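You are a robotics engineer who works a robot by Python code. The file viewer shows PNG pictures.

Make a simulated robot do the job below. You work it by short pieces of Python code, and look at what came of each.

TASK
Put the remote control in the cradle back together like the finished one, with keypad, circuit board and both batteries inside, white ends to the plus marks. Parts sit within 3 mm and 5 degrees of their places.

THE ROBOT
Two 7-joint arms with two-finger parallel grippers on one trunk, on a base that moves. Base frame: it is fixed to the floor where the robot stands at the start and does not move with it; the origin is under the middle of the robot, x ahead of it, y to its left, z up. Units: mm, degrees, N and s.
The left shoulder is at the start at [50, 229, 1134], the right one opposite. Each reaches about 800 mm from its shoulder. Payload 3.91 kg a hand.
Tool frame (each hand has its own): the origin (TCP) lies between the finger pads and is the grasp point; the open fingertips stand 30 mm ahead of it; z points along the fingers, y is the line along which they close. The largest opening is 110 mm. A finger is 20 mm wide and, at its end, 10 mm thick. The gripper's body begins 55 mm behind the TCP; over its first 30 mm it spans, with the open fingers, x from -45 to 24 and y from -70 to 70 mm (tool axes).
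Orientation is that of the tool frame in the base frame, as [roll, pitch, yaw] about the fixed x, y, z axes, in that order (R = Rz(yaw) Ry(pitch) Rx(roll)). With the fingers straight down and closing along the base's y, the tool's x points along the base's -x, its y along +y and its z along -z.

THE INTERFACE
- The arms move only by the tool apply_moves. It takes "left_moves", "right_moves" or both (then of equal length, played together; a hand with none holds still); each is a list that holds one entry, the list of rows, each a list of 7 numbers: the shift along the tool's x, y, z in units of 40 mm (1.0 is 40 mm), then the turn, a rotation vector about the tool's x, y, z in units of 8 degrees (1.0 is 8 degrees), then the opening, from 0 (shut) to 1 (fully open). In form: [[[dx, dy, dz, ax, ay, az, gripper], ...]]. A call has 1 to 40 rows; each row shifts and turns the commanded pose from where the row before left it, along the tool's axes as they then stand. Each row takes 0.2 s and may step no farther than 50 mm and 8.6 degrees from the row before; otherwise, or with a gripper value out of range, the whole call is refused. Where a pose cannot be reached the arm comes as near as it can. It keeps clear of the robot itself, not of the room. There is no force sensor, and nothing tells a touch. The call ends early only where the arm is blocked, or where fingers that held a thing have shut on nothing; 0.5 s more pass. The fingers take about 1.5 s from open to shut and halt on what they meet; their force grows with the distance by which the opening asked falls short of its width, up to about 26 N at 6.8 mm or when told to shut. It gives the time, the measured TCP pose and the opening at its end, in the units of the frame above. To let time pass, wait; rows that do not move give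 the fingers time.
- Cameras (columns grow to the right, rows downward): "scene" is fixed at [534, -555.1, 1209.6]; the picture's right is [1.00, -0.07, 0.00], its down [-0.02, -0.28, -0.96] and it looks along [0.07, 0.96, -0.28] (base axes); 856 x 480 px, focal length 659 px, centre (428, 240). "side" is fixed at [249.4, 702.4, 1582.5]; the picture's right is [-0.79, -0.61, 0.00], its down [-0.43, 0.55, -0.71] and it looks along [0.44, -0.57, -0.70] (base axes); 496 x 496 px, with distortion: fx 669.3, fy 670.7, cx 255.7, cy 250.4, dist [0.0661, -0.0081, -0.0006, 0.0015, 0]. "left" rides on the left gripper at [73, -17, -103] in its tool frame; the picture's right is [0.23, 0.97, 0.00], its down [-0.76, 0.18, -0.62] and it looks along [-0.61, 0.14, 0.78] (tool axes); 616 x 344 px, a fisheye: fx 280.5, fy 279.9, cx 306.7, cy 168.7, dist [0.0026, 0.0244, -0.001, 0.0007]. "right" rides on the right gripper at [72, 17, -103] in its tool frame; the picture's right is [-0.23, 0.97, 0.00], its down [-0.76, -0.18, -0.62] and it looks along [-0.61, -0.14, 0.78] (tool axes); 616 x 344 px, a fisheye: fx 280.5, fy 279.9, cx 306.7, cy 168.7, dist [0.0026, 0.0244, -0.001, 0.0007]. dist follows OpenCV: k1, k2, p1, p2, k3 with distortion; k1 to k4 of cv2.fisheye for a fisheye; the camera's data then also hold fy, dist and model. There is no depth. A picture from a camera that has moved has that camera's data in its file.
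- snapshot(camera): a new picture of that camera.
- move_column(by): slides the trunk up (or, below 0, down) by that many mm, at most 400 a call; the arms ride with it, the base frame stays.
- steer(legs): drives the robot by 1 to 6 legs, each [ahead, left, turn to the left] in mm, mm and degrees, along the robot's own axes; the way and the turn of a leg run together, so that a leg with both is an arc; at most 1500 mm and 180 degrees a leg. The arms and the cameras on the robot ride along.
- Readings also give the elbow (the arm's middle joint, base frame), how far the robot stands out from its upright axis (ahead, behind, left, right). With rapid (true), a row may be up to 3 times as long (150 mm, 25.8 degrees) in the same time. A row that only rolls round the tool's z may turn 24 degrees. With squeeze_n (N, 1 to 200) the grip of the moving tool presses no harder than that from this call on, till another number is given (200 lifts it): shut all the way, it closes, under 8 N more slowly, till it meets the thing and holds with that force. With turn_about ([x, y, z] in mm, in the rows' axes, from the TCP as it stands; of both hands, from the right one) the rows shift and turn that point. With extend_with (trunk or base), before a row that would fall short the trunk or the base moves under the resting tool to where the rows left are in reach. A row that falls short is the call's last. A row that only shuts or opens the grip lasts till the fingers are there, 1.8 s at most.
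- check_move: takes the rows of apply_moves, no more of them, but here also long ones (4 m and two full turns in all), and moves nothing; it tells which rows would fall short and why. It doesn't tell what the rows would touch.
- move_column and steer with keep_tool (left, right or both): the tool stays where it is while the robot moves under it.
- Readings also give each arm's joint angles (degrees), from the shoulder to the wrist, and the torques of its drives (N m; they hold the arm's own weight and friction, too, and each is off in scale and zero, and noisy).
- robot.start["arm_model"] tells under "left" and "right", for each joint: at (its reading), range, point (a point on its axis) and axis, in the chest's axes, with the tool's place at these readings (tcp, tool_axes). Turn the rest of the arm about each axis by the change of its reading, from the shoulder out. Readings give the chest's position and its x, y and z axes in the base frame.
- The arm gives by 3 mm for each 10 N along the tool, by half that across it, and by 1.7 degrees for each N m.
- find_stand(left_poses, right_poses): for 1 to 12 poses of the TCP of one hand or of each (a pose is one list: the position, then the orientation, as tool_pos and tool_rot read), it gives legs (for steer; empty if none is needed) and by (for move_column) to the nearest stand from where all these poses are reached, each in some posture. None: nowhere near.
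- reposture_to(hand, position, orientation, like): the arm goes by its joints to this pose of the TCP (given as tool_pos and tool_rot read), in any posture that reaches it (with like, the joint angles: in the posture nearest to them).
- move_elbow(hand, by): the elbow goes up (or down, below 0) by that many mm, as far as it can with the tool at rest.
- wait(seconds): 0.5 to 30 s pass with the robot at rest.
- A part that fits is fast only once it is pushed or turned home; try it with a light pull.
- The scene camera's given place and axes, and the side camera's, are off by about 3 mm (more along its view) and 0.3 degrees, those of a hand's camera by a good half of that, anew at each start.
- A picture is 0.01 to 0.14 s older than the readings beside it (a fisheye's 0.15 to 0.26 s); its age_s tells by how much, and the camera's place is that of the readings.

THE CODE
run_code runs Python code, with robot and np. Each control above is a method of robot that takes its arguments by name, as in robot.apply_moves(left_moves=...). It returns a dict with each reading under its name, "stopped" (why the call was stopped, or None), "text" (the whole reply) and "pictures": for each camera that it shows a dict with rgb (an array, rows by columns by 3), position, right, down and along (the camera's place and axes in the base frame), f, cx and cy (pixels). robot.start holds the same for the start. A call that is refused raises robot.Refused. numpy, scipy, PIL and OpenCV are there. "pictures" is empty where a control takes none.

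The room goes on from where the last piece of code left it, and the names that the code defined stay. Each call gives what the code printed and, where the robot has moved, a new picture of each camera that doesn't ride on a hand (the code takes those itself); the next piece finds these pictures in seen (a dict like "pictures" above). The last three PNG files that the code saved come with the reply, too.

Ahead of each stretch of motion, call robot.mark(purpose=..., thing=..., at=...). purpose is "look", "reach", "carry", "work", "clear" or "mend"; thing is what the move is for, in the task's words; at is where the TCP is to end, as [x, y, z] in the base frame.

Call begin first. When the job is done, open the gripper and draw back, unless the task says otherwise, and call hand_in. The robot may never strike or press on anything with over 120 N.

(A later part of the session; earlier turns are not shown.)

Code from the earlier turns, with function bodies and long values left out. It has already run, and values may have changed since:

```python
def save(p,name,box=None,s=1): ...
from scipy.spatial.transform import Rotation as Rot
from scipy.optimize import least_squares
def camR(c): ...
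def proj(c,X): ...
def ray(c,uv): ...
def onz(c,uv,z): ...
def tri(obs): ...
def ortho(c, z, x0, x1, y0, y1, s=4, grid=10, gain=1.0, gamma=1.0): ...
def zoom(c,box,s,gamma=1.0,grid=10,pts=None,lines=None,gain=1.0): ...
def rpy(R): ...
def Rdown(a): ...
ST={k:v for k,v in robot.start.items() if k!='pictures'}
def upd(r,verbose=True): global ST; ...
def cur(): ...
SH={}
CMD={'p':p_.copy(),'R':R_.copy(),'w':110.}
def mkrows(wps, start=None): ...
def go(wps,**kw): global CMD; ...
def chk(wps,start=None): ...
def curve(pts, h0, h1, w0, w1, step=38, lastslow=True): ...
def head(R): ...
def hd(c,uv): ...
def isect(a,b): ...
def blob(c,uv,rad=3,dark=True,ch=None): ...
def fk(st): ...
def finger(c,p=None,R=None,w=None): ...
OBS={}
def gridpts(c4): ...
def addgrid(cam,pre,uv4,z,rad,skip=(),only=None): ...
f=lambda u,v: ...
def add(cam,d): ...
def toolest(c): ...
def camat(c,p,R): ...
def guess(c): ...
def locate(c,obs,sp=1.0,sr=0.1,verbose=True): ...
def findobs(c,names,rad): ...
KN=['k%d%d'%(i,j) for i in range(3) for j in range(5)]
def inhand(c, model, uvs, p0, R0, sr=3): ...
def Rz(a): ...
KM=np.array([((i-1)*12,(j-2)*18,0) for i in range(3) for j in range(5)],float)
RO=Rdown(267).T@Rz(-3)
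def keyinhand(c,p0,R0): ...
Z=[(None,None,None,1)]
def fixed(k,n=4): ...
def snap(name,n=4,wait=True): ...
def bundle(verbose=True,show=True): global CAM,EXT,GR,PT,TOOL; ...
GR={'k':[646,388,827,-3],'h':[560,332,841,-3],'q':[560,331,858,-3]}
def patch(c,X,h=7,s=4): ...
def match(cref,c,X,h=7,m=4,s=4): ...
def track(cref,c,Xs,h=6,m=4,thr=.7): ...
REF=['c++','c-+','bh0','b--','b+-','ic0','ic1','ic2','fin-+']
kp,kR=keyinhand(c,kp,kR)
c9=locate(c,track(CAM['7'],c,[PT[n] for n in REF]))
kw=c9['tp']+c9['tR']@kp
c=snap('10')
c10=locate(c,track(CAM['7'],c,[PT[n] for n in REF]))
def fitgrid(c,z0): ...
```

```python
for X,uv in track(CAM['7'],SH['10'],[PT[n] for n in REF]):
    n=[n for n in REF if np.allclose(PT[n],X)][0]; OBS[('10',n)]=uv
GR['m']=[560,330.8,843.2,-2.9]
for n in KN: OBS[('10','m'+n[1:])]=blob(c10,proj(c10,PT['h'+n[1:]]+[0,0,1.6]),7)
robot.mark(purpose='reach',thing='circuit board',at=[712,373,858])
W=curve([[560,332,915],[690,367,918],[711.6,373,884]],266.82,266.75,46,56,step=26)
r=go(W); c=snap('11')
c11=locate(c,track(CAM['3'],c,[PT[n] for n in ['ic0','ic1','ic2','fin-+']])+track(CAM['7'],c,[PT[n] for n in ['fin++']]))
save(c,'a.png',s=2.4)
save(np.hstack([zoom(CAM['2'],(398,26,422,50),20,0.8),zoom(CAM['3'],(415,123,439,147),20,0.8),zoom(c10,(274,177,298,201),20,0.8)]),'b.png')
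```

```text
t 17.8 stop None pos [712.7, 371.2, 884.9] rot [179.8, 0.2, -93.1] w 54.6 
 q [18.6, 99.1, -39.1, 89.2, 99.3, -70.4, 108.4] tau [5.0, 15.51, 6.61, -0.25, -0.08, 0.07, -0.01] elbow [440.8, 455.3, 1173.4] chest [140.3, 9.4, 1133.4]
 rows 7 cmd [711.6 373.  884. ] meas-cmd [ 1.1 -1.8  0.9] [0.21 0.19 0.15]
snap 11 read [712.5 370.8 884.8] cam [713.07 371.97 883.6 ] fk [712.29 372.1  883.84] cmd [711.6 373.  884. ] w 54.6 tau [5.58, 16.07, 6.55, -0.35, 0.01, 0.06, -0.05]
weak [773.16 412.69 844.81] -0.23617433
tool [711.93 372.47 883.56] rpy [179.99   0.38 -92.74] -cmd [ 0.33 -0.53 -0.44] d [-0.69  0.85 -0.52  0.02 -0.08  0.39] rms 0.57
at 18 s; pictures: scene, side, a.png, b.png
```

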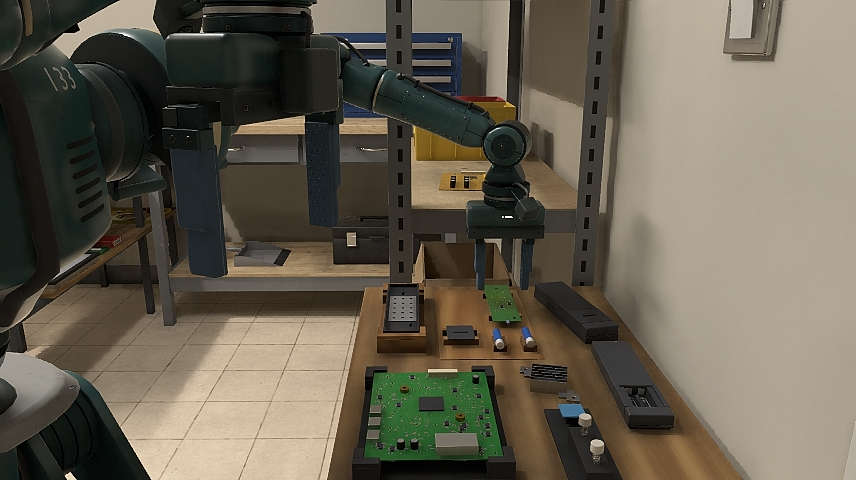

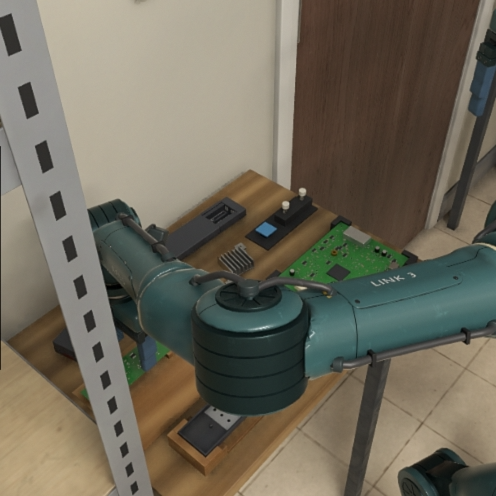

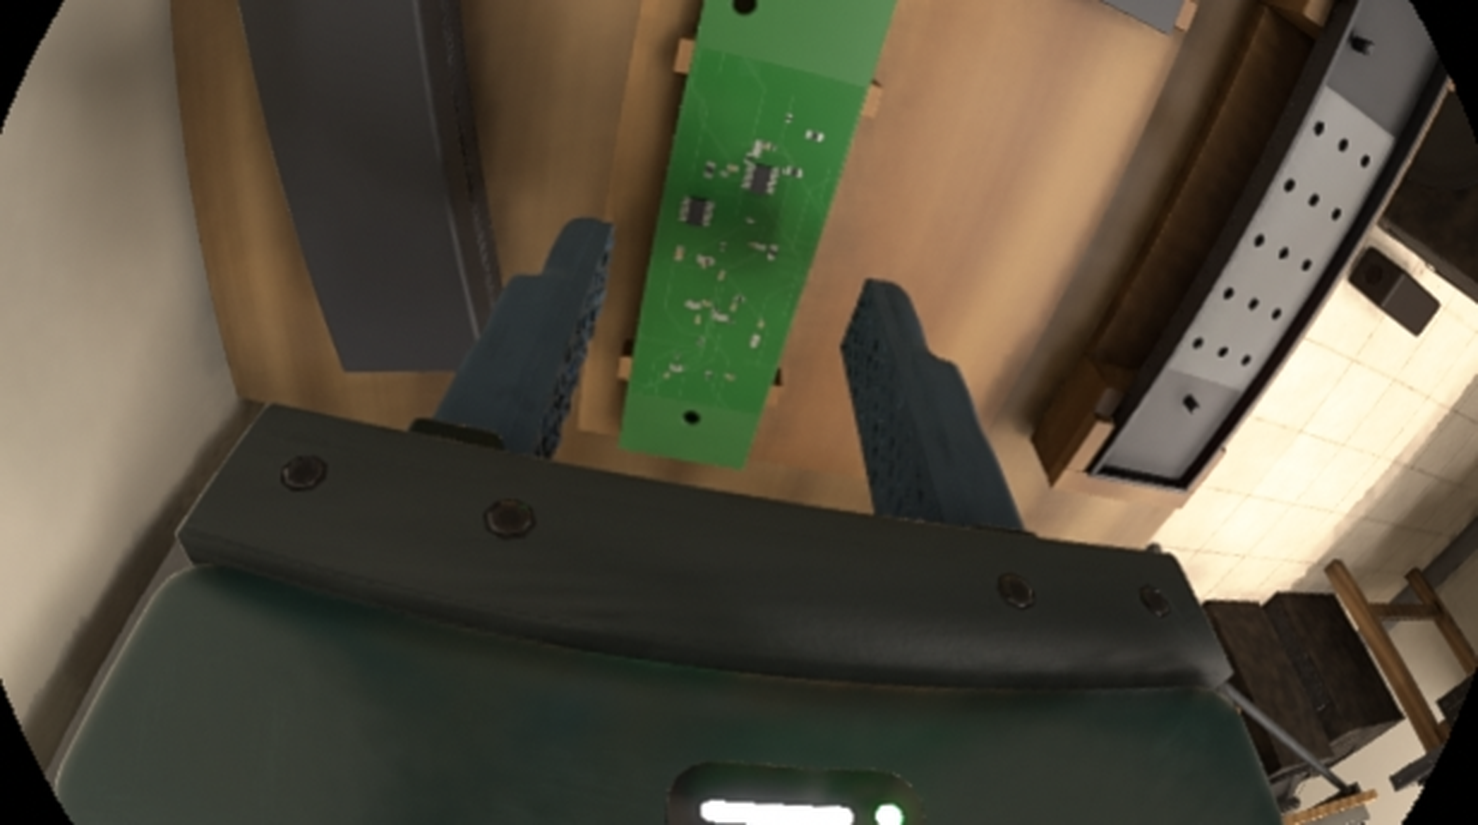

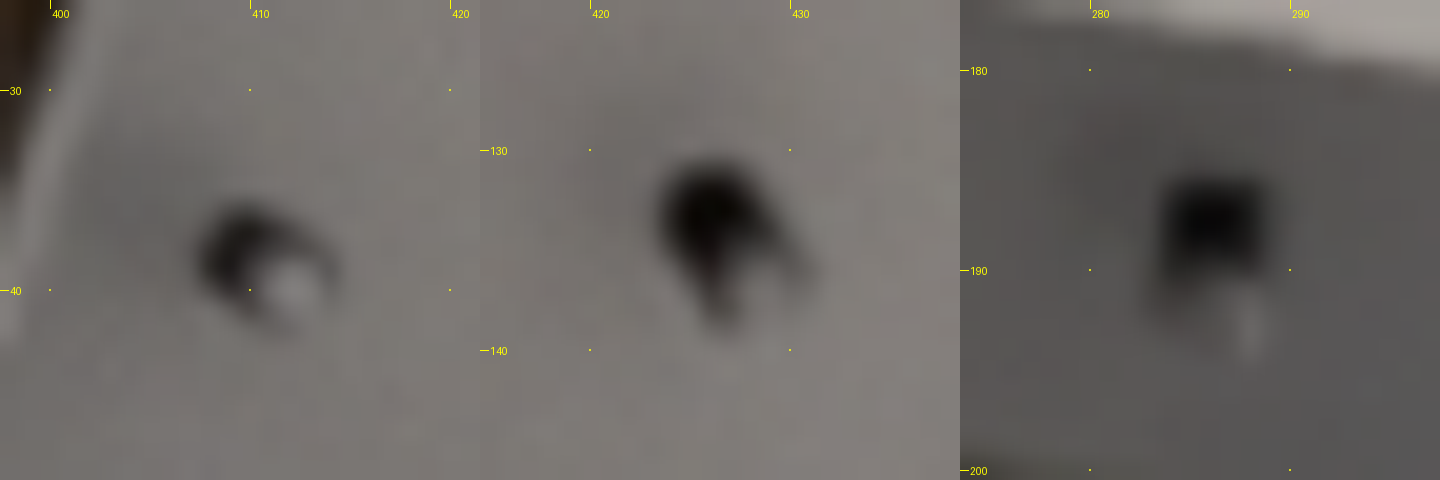

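```python
c=SH['11']; g=guess(c)
for n in KN:
    m='m'+n[1:]; X=PT['h'+n[1:]]+[.4,-.3,1.6]; OBS[('11',m)]=blob(g,blob(g,proj(g,X),5),4)
for n in ['ic0','ic1','ic2']: OBS[('11',n)]=match(CAM['3'],g,PT[n],6,4)[0]
OBS[('11','bh1')]=blob(g,f(691,417),6)
OBS[('11','fin++')]=np.array(f(344,371))
xb=bundle()
print('pinA',onz(CAM['2'],(409.9,38.2),GR['h'][2]),'pinB',onz(CAM['3'],(426.2,133),GR['h'][2]),onz(CAM['10'],(286.2,187.3),GR['h'][2]))
def circ(X,r): t=np.linspace(0,2*np.pi,13); return np.array(X)+np.stack([r*np.cos(t),r*np.sin(t),0*t],1)
HC=np.array(GR['h'][:3]); HR=Rz(GR['h'][3])
pA=onz(CAM['2'],(409.9,38.2),HC[2]); pB=onz(CAM['3'],(426.2,133),HC[2])
print(HR.T@(pA-HC),HR.T@(pB-HC),pA-pB,PT['bh0']-PT['bh1'])
ln=[circ(p+[0,0,h],2) for p in (pA,pB) for h in (0,5)]
def around(c,X,h=12,s=16,**k):
    u,v=np.round(proj(c,X)).astype(int); return zoom(c,(u-h,v-h,u+h,v+h),s,**k)
save(np.vstack([np.hstack([around(CAM[k],pA+[0,0,2],gamma=.7,lines=ln) for k in ['2','11','S','D']]),np.hstack([around(CAM[k],pB+[0,0,2],gamma=.7,lines=ln) for k in ['3','10','11','S']])]),'a.png')
save(ortho(CAM['11'],831,680,745,300,460,s=9,gamma=.8),'b.png')
save(zoom(CAM['11'],(420,0,616,215),6,.6),'c.png')
```

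```text
S 55 rms 0.24 []
D 57 rms 0.15 []
0 42 rms 0.17 []
2 32 rms 0.14 []
3 28 rms 0.18 []
1 10 rms 0.26 []
4 15 rms 0.08 []
5 15 rms 0.11 []
7 25 rms 0.12 []
6 10 rms 0.12 []
10 24 rms 0.09 []
11 20 rms 0.05 []
S [-2.12 -1.43 -1.34 -0.22 -0.06 -0.25] D [-1.15 -0.32 -2.21  0.07  0.07 -0.07] hand [-2.02  0.99  0.86  0.15 -0.04 -0.13  9.88  1.07] [  70.37  -15.54 -102.46]
{'k': array([646.43, 386.86, 827.18,  -2.93]), 'h': array([559.56, 331.01, 841.52,  -3.09]), 'q': array([560.34, 330.45, 858.81,  -2.81]), 'm': array([559.92, 330.6 , 843.08,  -2.9 ])}
0 [ 407.84  327.79 1147.47] -read [ 0.54 -0.31  0.87] -fk [-0.2   0.38 -0.71] -cmd [ 0.54 -0.31  0.87] [-179.95    0.05  179.96]
1 [ 655.04  104.33 1148.13] -read [ 1.04 -0.77  0.13] -fk [ 0.34 -0.54 -0.19] -cmd [ 1.04 -0.77  0.13] [-179.92    0.17  151.52]
2 [639.27 314.24 944.97] -read [-0.63 -2.56  0.77] -fk [ 0.45 -1.71  1.64] -cmd [-0.73 -0.76 -0.03] [179.96  -0.12 -93.46]
3 [645.04 382.99 891.15] -read [-0.56 -0.81 -0.65] -fk [-0.3  -0.3  -0.32] -cmd [ 0.04 -1.51  1.15] [179.78   0.24 -92.74]
4 [645.92 387.88 854.08] -read [-0.48  0.68  0.18] -fk [-0.42  0.71  0.67] -cmd [-0.38 -0.22  0.28] [179.84   0.05 -92.73]
5 [646.31 387.11 853.15] -read [ 0.01  0.01 -0.85] -fk [-0.02 -0.05 -0.26] -cmd [ 0.01 -0.99 -0.65] [179.9   -0.02 -92.85]
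6 [561.81 331.76 885.81] -read [1.61 1.96 2.01] -fk [1.79 1.34 1.24] -cmd [ 2.21 -0.24  0.81] [180.     0.09 -92.79]
7 [560.2  330.74 884.66] -read [-0.    0.74  0.86] -fk [ 0.07 -0.24  0.01] -cmd [ 0.6  -1.26 -0.34] [179.9    0.01 -92.79]
10 [559.68 330.65 877.82] -read [0.48 0.15 0.92] -fk [0.26 0.05 0.13] -cmd [ 0.63 -1.35 -0.38] [-179.99    0.1   -92.9 ]
11 [712.21 372.13 883.92] -read [-0.29  1.33 -0.88] -fk [-0.09  0.03  0.07] -cmd [ 0.61 -0.87 -0.08] [179.91   0.32 -93.12]
b+- [728.51 300.25 830.35]
b-- [687.78 302.48 830.21]
bh0 [720.43 312.64 830.68]
bh1 [714.66 430.92 830.66]
bs++ [848.63 207.55 837.49]
bs+- [831.89  30.28 838.63]
bs-+ [802.8  211.38 837.99]
bs-- [785.73  34.74 837.86]
c++ [655.61 287.9  831.37]
c+- [653.51 244.13 831.22]
c-+ [618.89 289.67 831.01]
c-- [616.9  246.09 831.44]
fin++ [818.39 420.1  845.12]
fin+- [848.1  244.31 845.12]
fin-+ [773.33 412.46 844.76]
fin-- [802.77 237.24 844.28]
ic0 [709.1  353.18 831.48]
ic1 [722.93 364.31 831.42]
ic2 [713.82 391.87 831.3 ]
sh++ [588.04 419.76 845.38]
sh+- [578.25 240.64 846.65]
sh-+ [539.95 422.4  845.55]
sh-- [530.76 242.62 846.16]
tray-- [603.54 208.64 821.28]
pinA [568.25 268.27 841.52] pinB [562.05 386.73 841.52] [562.53 386.92 841.52]
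[ 12.07 -62.18   0.  ] [-0.52 55.77  0.  ] [   6.21 -118.46    0.  ] [   5.77 -118.28    0.02]
at 18 s; pictures: a.png, b.png, c.png
```

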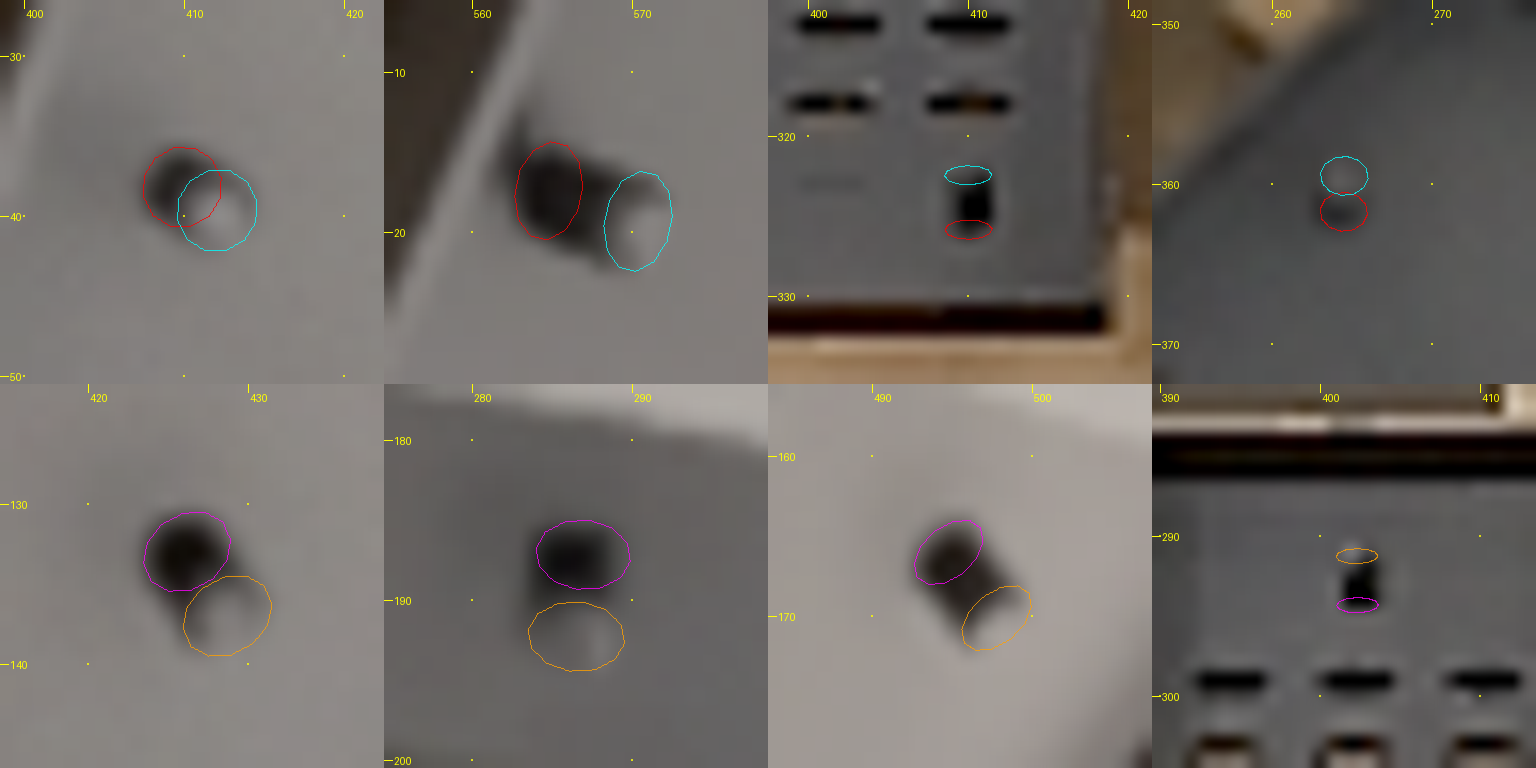

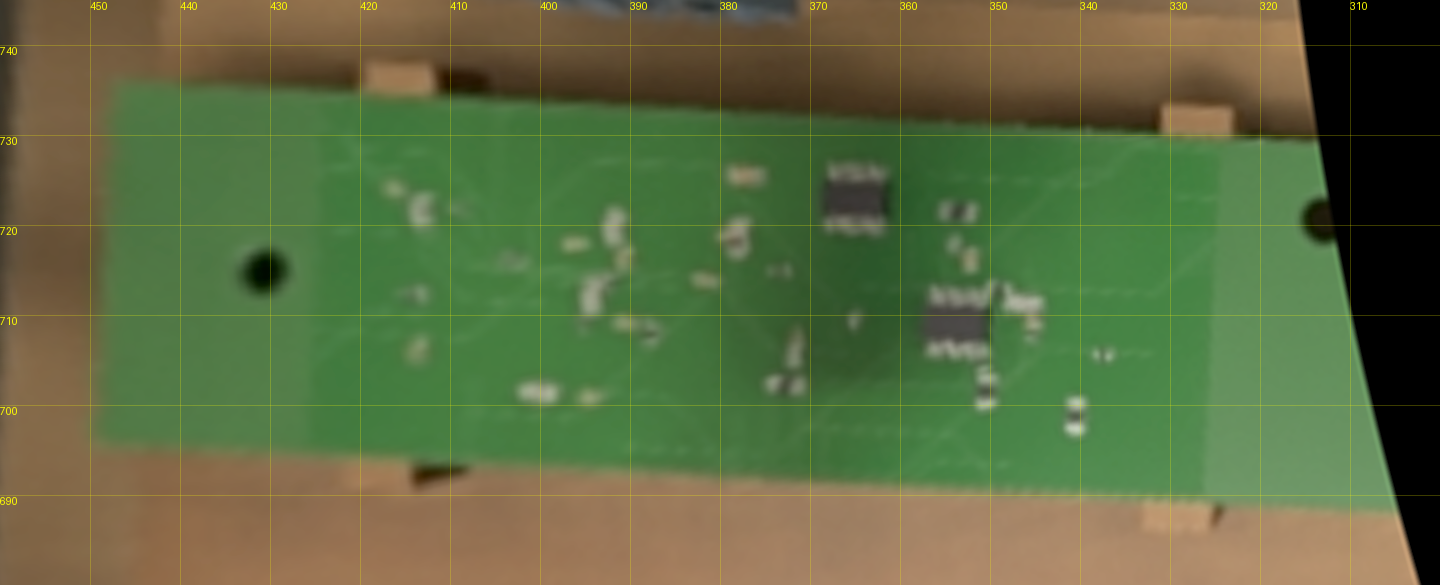

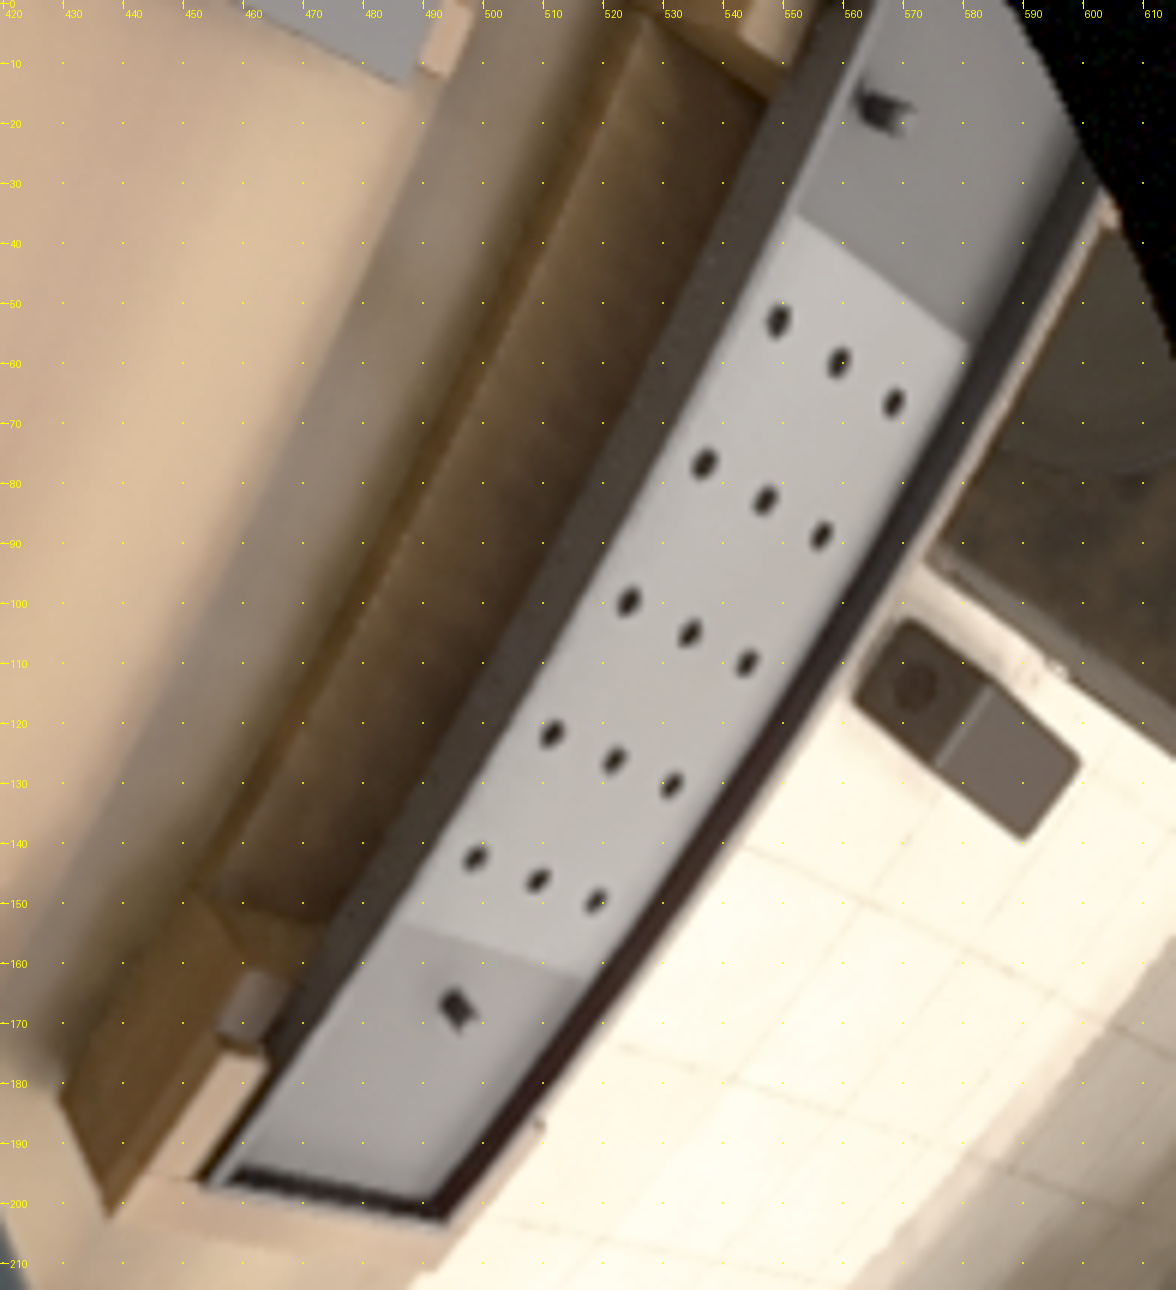

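```python
BO=np.array([711.72,375.0,830.67]); BR=Rz(-3.02)
BF=[np.array([x,y,z]) for x,y,z in [(709.1,353.2,831.4),(722.9,364.3,831.4),(713.8,391.9,831.1),(699,340.5,831.1),(703,372.5,831.1),(701.5,399,831.1),(722,414,831.1),(720,378,831.1),(709,414,831.1),(714.66,430.92,830.66)]]
BM=np.array([BR.T@(X-BO) for X in BF])
r=go([([711.15,375.7,865],Rdown(266.85),None,20),([711.15,375.7,858.4],None,None,7)]+Z+[(None,None,0,1)],squeeze_n=10); c=snap('12')
def partcam(c,p,R,O,RW):
    # a camera that sees the held part as if it lay at its old world pose (O,RW)
    Rt=RW@R.T; return camat(c,O-Rt@p,Rt)
def boardinhand(c,p,R,sel=range(9)):
    for it in range(2):
        h=partcam(c,p,R,BO,BR); M=[];U=[]
        for i in sel:
            u,sc,d=match(CAM['11'],h,BF[i],5,3)
            if sc>.7: M.append(BM[i]);U.append(u)
        print(len(M),end=' '); p,R=inhand(c,M,U,p,RO)
    return p,R
bp,bR=boardinhand(c,np.array([0,0,27.5]),RO)
save(zoom(c,(200,0,430,220),5,0.7),'a.png')
```

```text
t 20.2 stop None pos [711.6, 375.9, 859.2] rot [179.8, 0.2, -93.2] w 40.4 
 q [17.4, 97.4, -41.1, 88.0, 98.4, -67.0, 107.8] tau [5.47, 15.87, 6.49, -0.37, 0.01, 0.01, -0.04] elbow [442.3, 459.0, 1163.0] chest [140.4, 9.5, 1133.4]
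 rows 4 cmd [711.15 375.7  858.4 ] meas-cmd [0.45 0.2  0.8 ] [ 0.21  0.19 -0.05]
snap 12 read [711.6 375.9 859.2] cam [711.06 376.76 858.78] fk [711.4  376.42 858.65] cmd [711.15 375.7  858.4 ] w 40.4 tau [5.6, 15.62, 6.5, -0.49, 0.0, 0.01, -0.06]
9 in hand [ 1.52  0.02 28.04] rot [ 0.24 -0.05  0.17] rms 0.10
9 in hand [ 1.53  0.01 28.03] rot [ 0.2  -0.05  0.17] rms 0.10
at 21 s; pictures: scene, side, a.png
```

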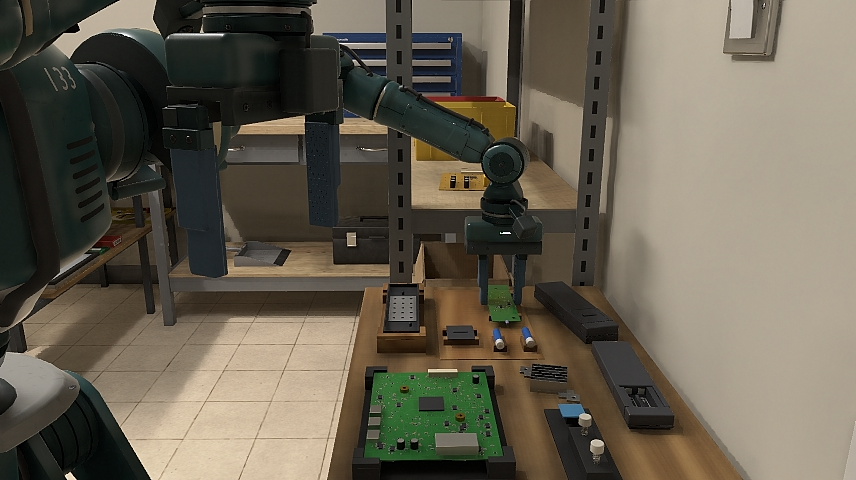

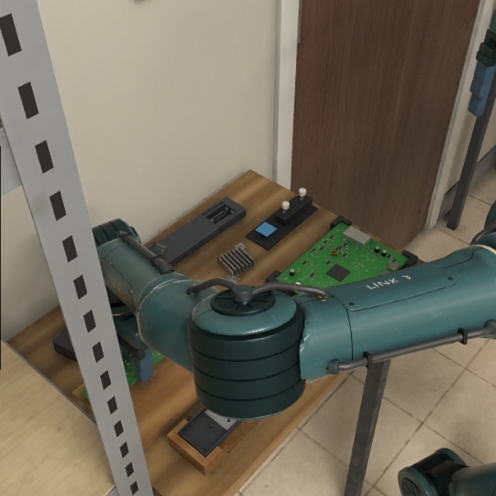

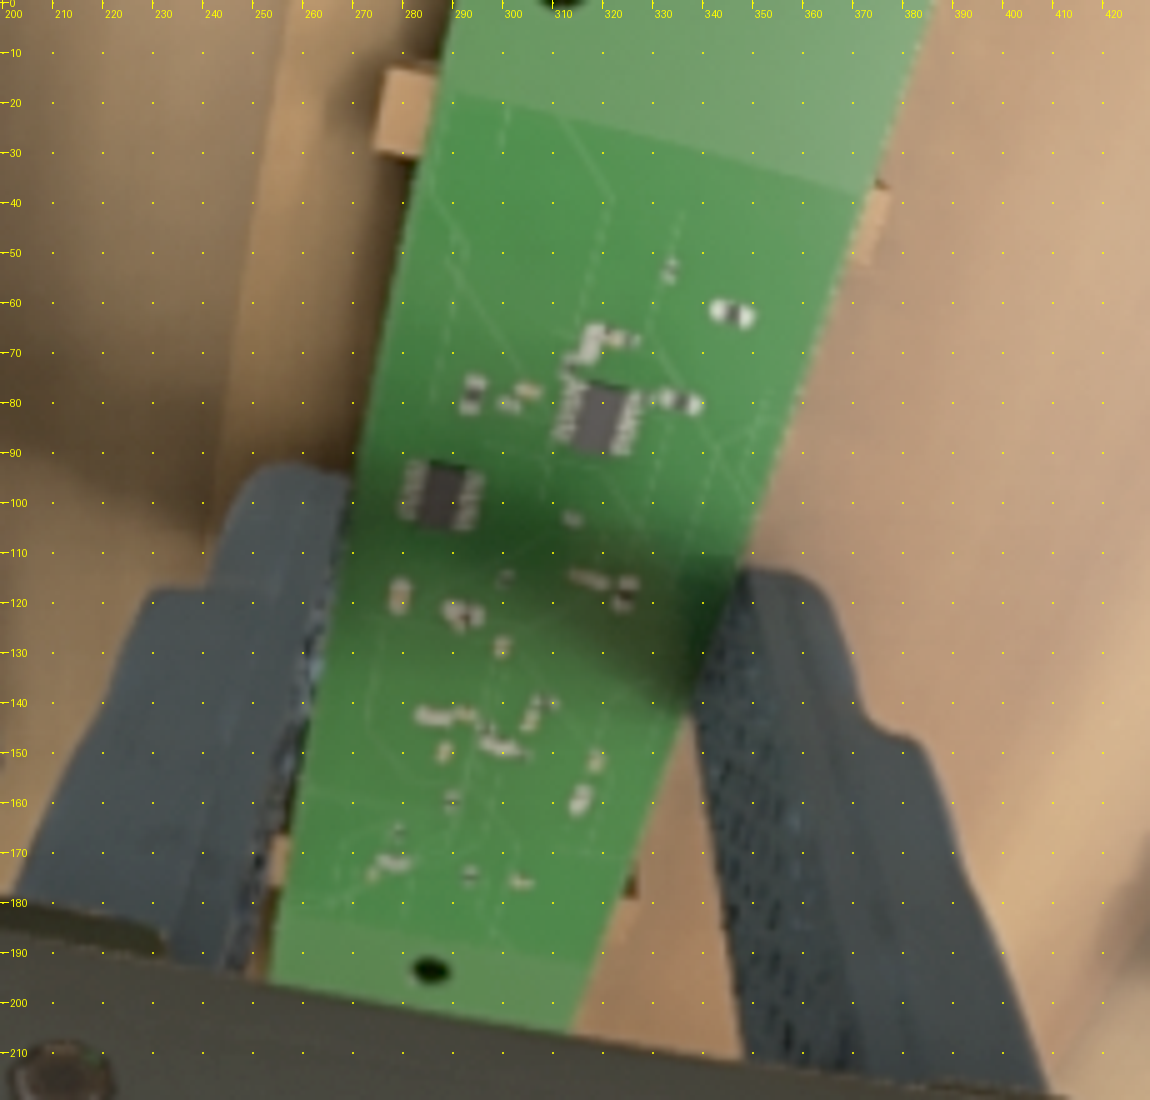

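```python
robot.mark(purpose='carry',thing='circuit board',at=[559.6,332.5,878])
W=curve([[711,376,912],[590,342,918],[559.1,333.6,888]],266.85,266.85,0,0,step=24)
r=go(W+[([559.1,333.6,882],None,None,7)]); c=snap('13'); bp,bR=boardinhand(c,bp,bR)
RX=[PT[n] for n in ['c++','c-+','fin-+','fin++']]+[onz(CAM['10'],(392,23),838),np.array([687,329,828.5]),np.array([613,285,828.5])]
c13=locate(c,track(CAM['10'],c,RX))
print('board',c13['tp']+c13['tR']@bp,rpy(c13['tR']@bR),'holes',GR['h'])
save(c,'a.png',s=2)
S_,D_=fixed('S'),fixed('D')
def rect(O,R,hx,hy,dz=0): return [O+R@np.array([a*hx,b*hy,dz]) for a,b in [(-1,-1),(1,-1),(1,1),(-1,1),(-1,-1)]]
O=c13['tp']+c13['tR']@bp;R=c13['tR']@bR
ln=[rect(O,R,20,73),circ(O+R@[12,-62,0],2.5),circ(O+R@[0,56,0],2.5)]
save(zoom(D_,(165,335,305,475),7,0.7,lines=ln),'b.png')
save(zoom(S_,(370,270,435,345),12,0.7,lines=ln),'c.png')
```

```text
t 22.3 stop stopped in row 5 (left hand): the held thing left the tool; the commanded pose is now the measured one pos [640.0, 356.2, 904.4] rot [-179.9, 0.1, -93.1] w 21.4 
 q [21.8, 115.1, -51.1, 108.9, 106.1, -58.4, 114.0] tau [3.92, 14.23, 5.51, -1.1, -0.09, 0.07, 0.0] elbow [403.0, 456.6, 1249.9] chest [140.4, 9.5, 1133.4]
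 rows 9 cmd [559.1 333.6 882. ] meas-cmd [80.9 22.6 22.4] [ 0.09 -0.11  0.05]
time: 22.3
left_tool_pos: [640.0, 356.2, 904.4]
left_tool_rot: [-179.9, 0.1, -93.1]
left_grip_width: 21.4
left_joint angles: [21.8, 115.1, -51.1, 108.9, 106.1, -58.4, 114.0]
left_joint torques: [3.92, 14.23, 5.51, -1.1, -0.09, 0.07, 0.0]
left_elbow: [403.0, 456.6, 1249.9]
right_tool_pos: [460.9, -137.5, 1111.5]
right_tool_rot: [179.9, 0.0, 151.6]
right_grip_width: 110.0
right_joint angles: [99.0, 8.5, -68.3, 98.9, -76.8, 111.0, -85.5]
right_joint torques: [11.85, 1.67, 5.32, -0.75, 0.06, -0.02, -0.04]
right_elbow: [329.5, -386.0, 1189.2]
left joints allow a turn about the tool's z of: [280.0, -60.0]
trunk travel left (down, up): [-354.0, 149.0]
robot x, y, heading: [141.3, 9.9, -28.5]
stands out: [415.0, 295.0, 590.0, 313.0]
chest position: [140.4, 9.5, 1133.4]
chest axes: [[0.88, -0.475, 0.0], [0.475, 0.88, 0.0], [0.0, 0.0, 1.0]]
stopped in row 5 (left hand): the held thing left the tool; the commanded pose is now the measured one
snap 13 read [639.9 356.2 904.5] cam [640.7  355.66 904.59] fk [639.76 355.71 904.51] cmd [559.1 333.6 882. ] w 10.5 tau [3.78, 13.47, 5.72, -1.71, 0.08, -0.05, -0.08]
0 Traceback (most recent call last):
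  File "code26", line 4, in <module>
    r=go(W+[([559.1,333.6,882],None,None,7)]); c=snap('13'); bp,bR=boardinhand(c,bp,bR)
                                                                   ~~~~~~~~~~~^^^^^^^^^
  File "code25", line 15, in boardinhand
    print(len(M),end=' '); p,R=inhand(c,M,U,p,RO)
                               ~~~~~~^^^^^^^^^^^^
  File "code14", line 9, in inhand
    s=least_squares(res,np.zeros(6)); print('in hand',mk(s.x)[0],'rot',s.x[3:],'rms %.2f'%(.3*np.sqrt((res(s.x)[:-3]**2).mean()))); return mk(s.x)
  File "code14", line 8, in res
    p,R=mk(d); return np.r_[((proj(h,p+M@R.T)-np.array(uvs))/.3).ravel(),d[3:]/sr]
                                       ~^~~~
ValueError: matmul: Input operand 1 has a mismatch in its core dimension 0, with gufunc signature (n?,k),(k,m?)->(n?,m?) (size 3 is different from 0)
at 23 s; pictures: scene, side
```

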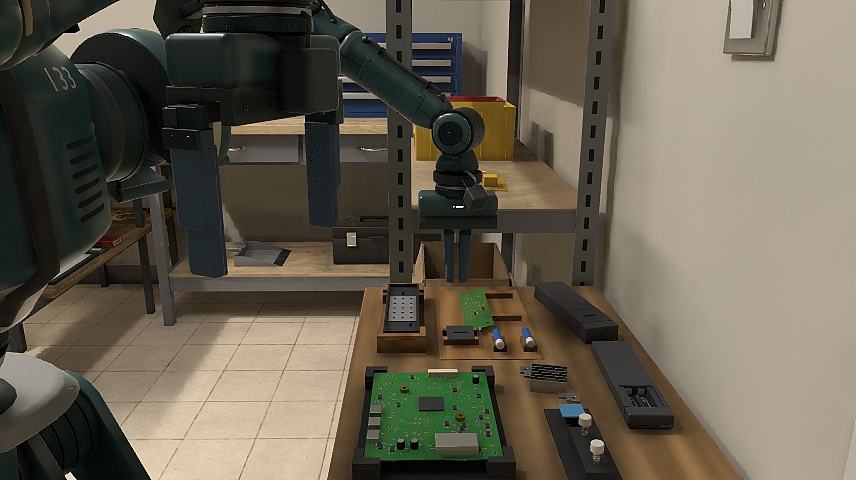

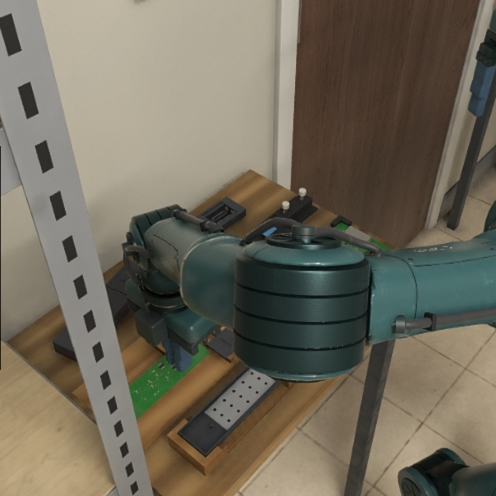

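```python
def resync(w=None):
    global CMD
    p,R=cur(); pf,Rf=fk(ST); CMD={'p':(p+pf)/2,'R':Rot.from_matrix([R,Rf]).mean().as_matrix(),'w':CMD['w'] if w is None else w}; print('resync',CMD['p'],rpy(CMD['R']))
resync()
c=snap('14',wait=False); g=guess(c)
save(c,'a.png',s=2.4)
S_,D_=fixed('S'),fixed('D')
save(zoom(S_,(435,270,545,360),12,0.7),'b.png')
save(zoom(D_,(110,320,250,440),8,0.7),'c.png')
```

```text
resync [639.83 355.95 904.51] [-179.99    0.13  -93.08]
snap 14 read [639.9 356.2 904.5] cam [640.71 355.56 904.59] fk [639.76 355.71 904.51] cmd [639.83 355.95 904.51] w 10.5 tau [3.78, 13.47, 5.72, -1.71, 0.08, -0.05, -0.08]
at 23 s; pictures: a.png, b.png, c.png
```

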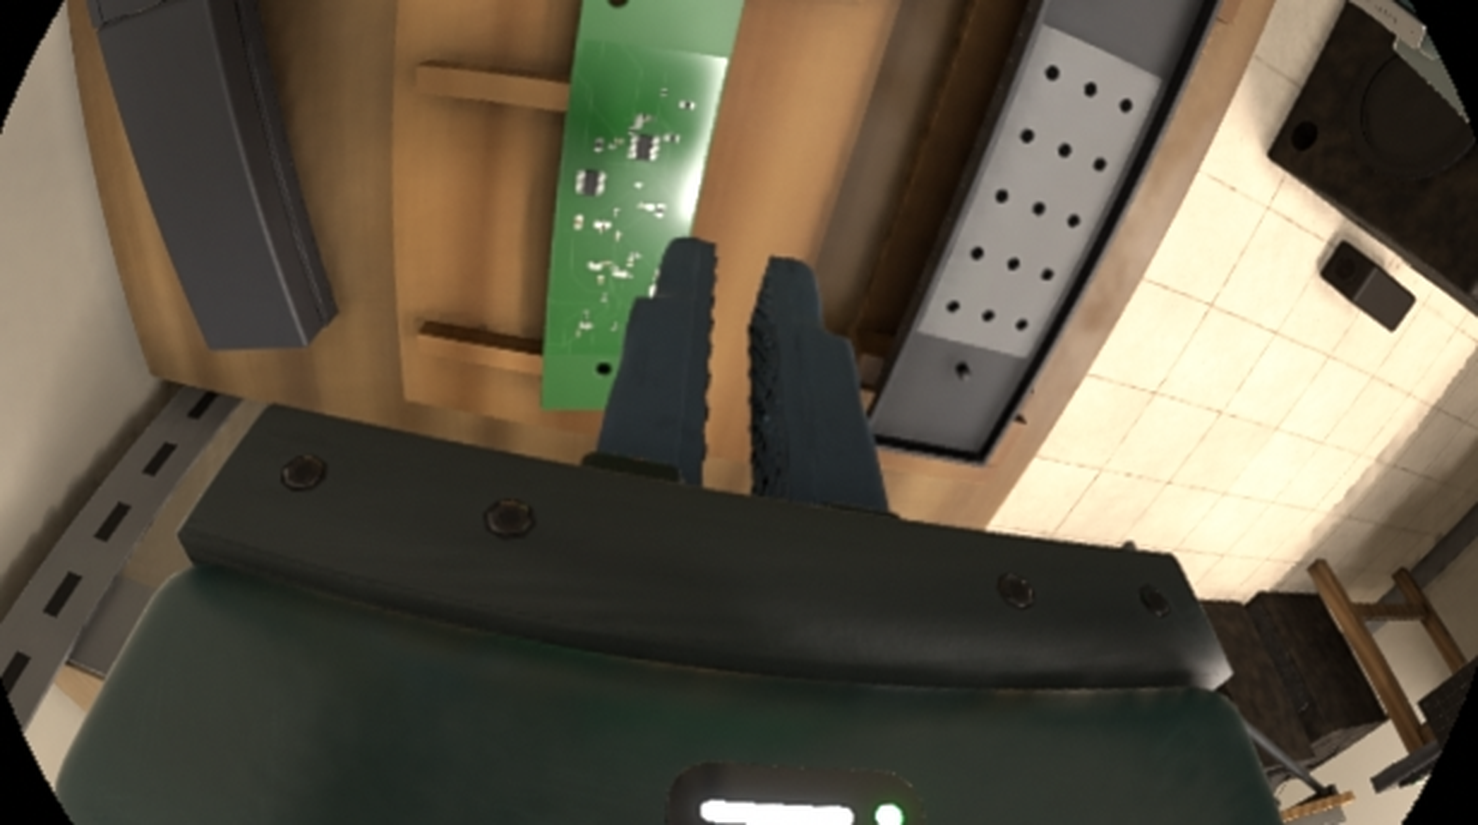

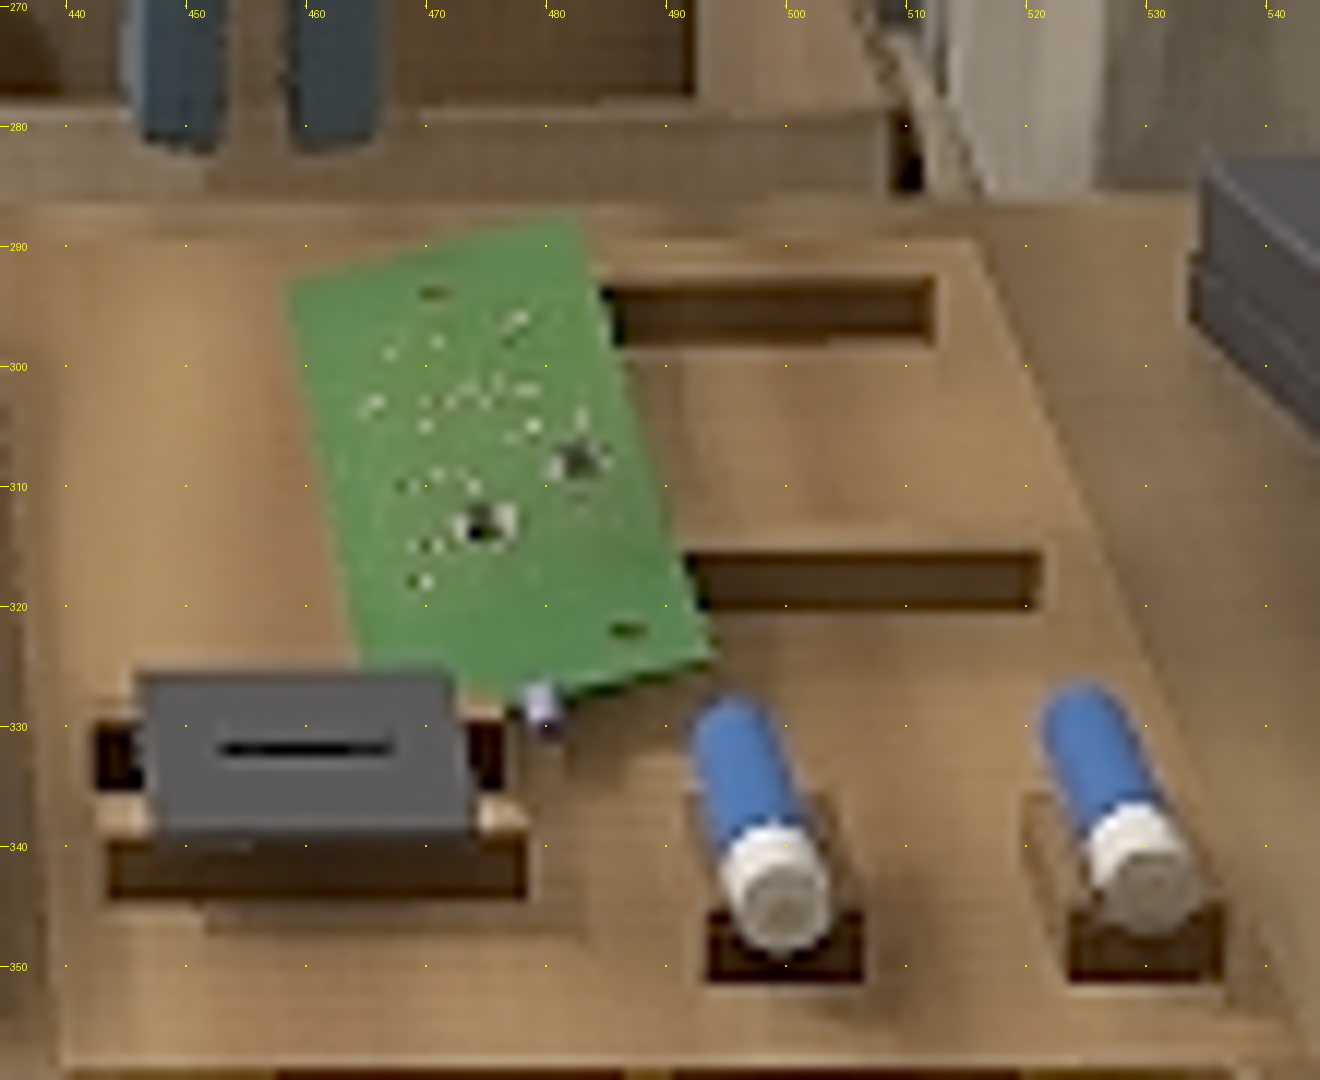

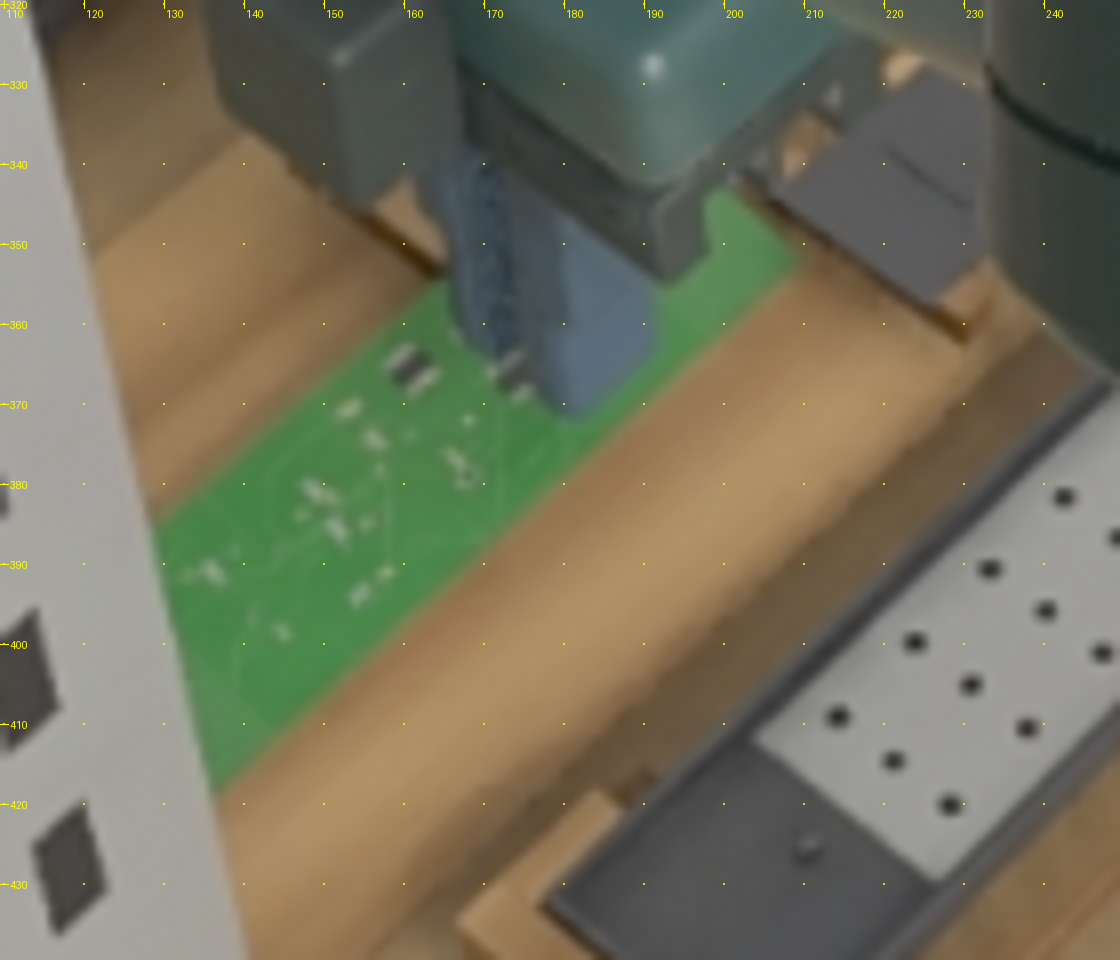

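```python
MN=['m'+n[1:] for n in KN]
c14=locate(c,findobs(c,MN,5))
o=[(0,f(643,147)),(1,f(590,181)),(3,f(687,105)),(9,f(604,369))]
os_=[(0,(474.8,313)),(1,(482.8,307.7)),(9,(470.8,293.8))]; od=[(1,(161,365.7)),(0,(173.7,366.6))]
mk=lambda d:(d[:3],Rot.from_euler('xyz',d[3:],degrees=True).as_matrix())
def res(d):
    O,R=mk(d); return np.concatenate([proj(cm,O+R@BM[i])-uv for cm,oo in ((c14,o),(S_,os_),(D_,od)) for i,uv in oo]+[proj(S_,O+R@[12,-62,0])-(486.8,322)])
s=least_squares(res,[670,372,827,0,-12,-3]); print(s.x,res(s.x))
O,R=mk(s.x); print(np.array(rect(O,R,20.3,73)))
save(ortho(c14,829,620,750,290,460,s=7,gamma=.8),'a.png')
print('keypad width',np.linalg.norm(onz(c10,(287.3,24),843)-onz(c10,(366,43),843)),np.linalg.norm(onz(c10,(258.3,173),843)-onz(c10,(317.3,183.6),843)))
print('rest ends',onz(CAM['11'],f(882,90),829),onz(CAM['11'],f(783,386),829))
```

```text
tool [639.73 355.6  904.52] rpy [-179.96    0.11  -93.12] -cmd [-0.1  -0.36  0.02] d [-0.39 -0.22 -0.01  0.01  0.01  0.02] rms 0.04
[670.17 363.13 826.6    0.01 -13.4   -2.57] [ 0.29 -0.18  0.16  0.16 -0.37  0.18  0.04  0.06  0.02 -0.16 -0.15  0.08  0.3   0.16 -0.13 -0.14  0.25 -0.16  0.08  0.19]
Traceback (most recent call last):
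  File "code28", line 10, in <module>
    O,R=mk(s.x); print(np.array(rect(O,R,20.3,73)))
                                ^^^^
NameError: name 'rect' is not defined
at 23 s; pictures: none, as the robot has not moved
```

```python
def rect(O,R,hx,hy,dz=0): return [O+R@np.array([a*hx,b*hy,dz]) for a,b in [(-1,-1),(1,-1),(1,1),(-1,1),(-1,-1)]]
print(np.array(rect(O,R,20.3,73)))
save(zoom(c14,(160,0,330,185),6,.8,lines=[rect(O,R,20.3,73)]),'a.png')
print('keypad width',np.linalg.norm(onz(c10,(287.3,24),843)-onz(c10,(366,43),843)),np.linalg.norm(onz(c10,(258.3,173),843)-onz(c10,(317.3,183.6),843)))
print('rest ends',onz(CAM['11'],f(882,90),829),onz(CAM['11'],f(783,386),829))
save(zoom(c14,(265,90,355,160),14,.55,lines=finger(c14)),'b.png')
BO2,BR2=O,R
```

```text
[[647.17 291.09 821.88]
 [686.63 289.32 831.29]
 [693.16 435.17 831.32]
 [653.7  436.94 821.91]
 [647.17 291.09 821.88]]
keypad width 39.23670034586018 38.9982201055346
rest ends [685.5  326.37 829.  ] [689.87 415.49 829.  ]
at 23 s; pictures: a.png, b.png
```

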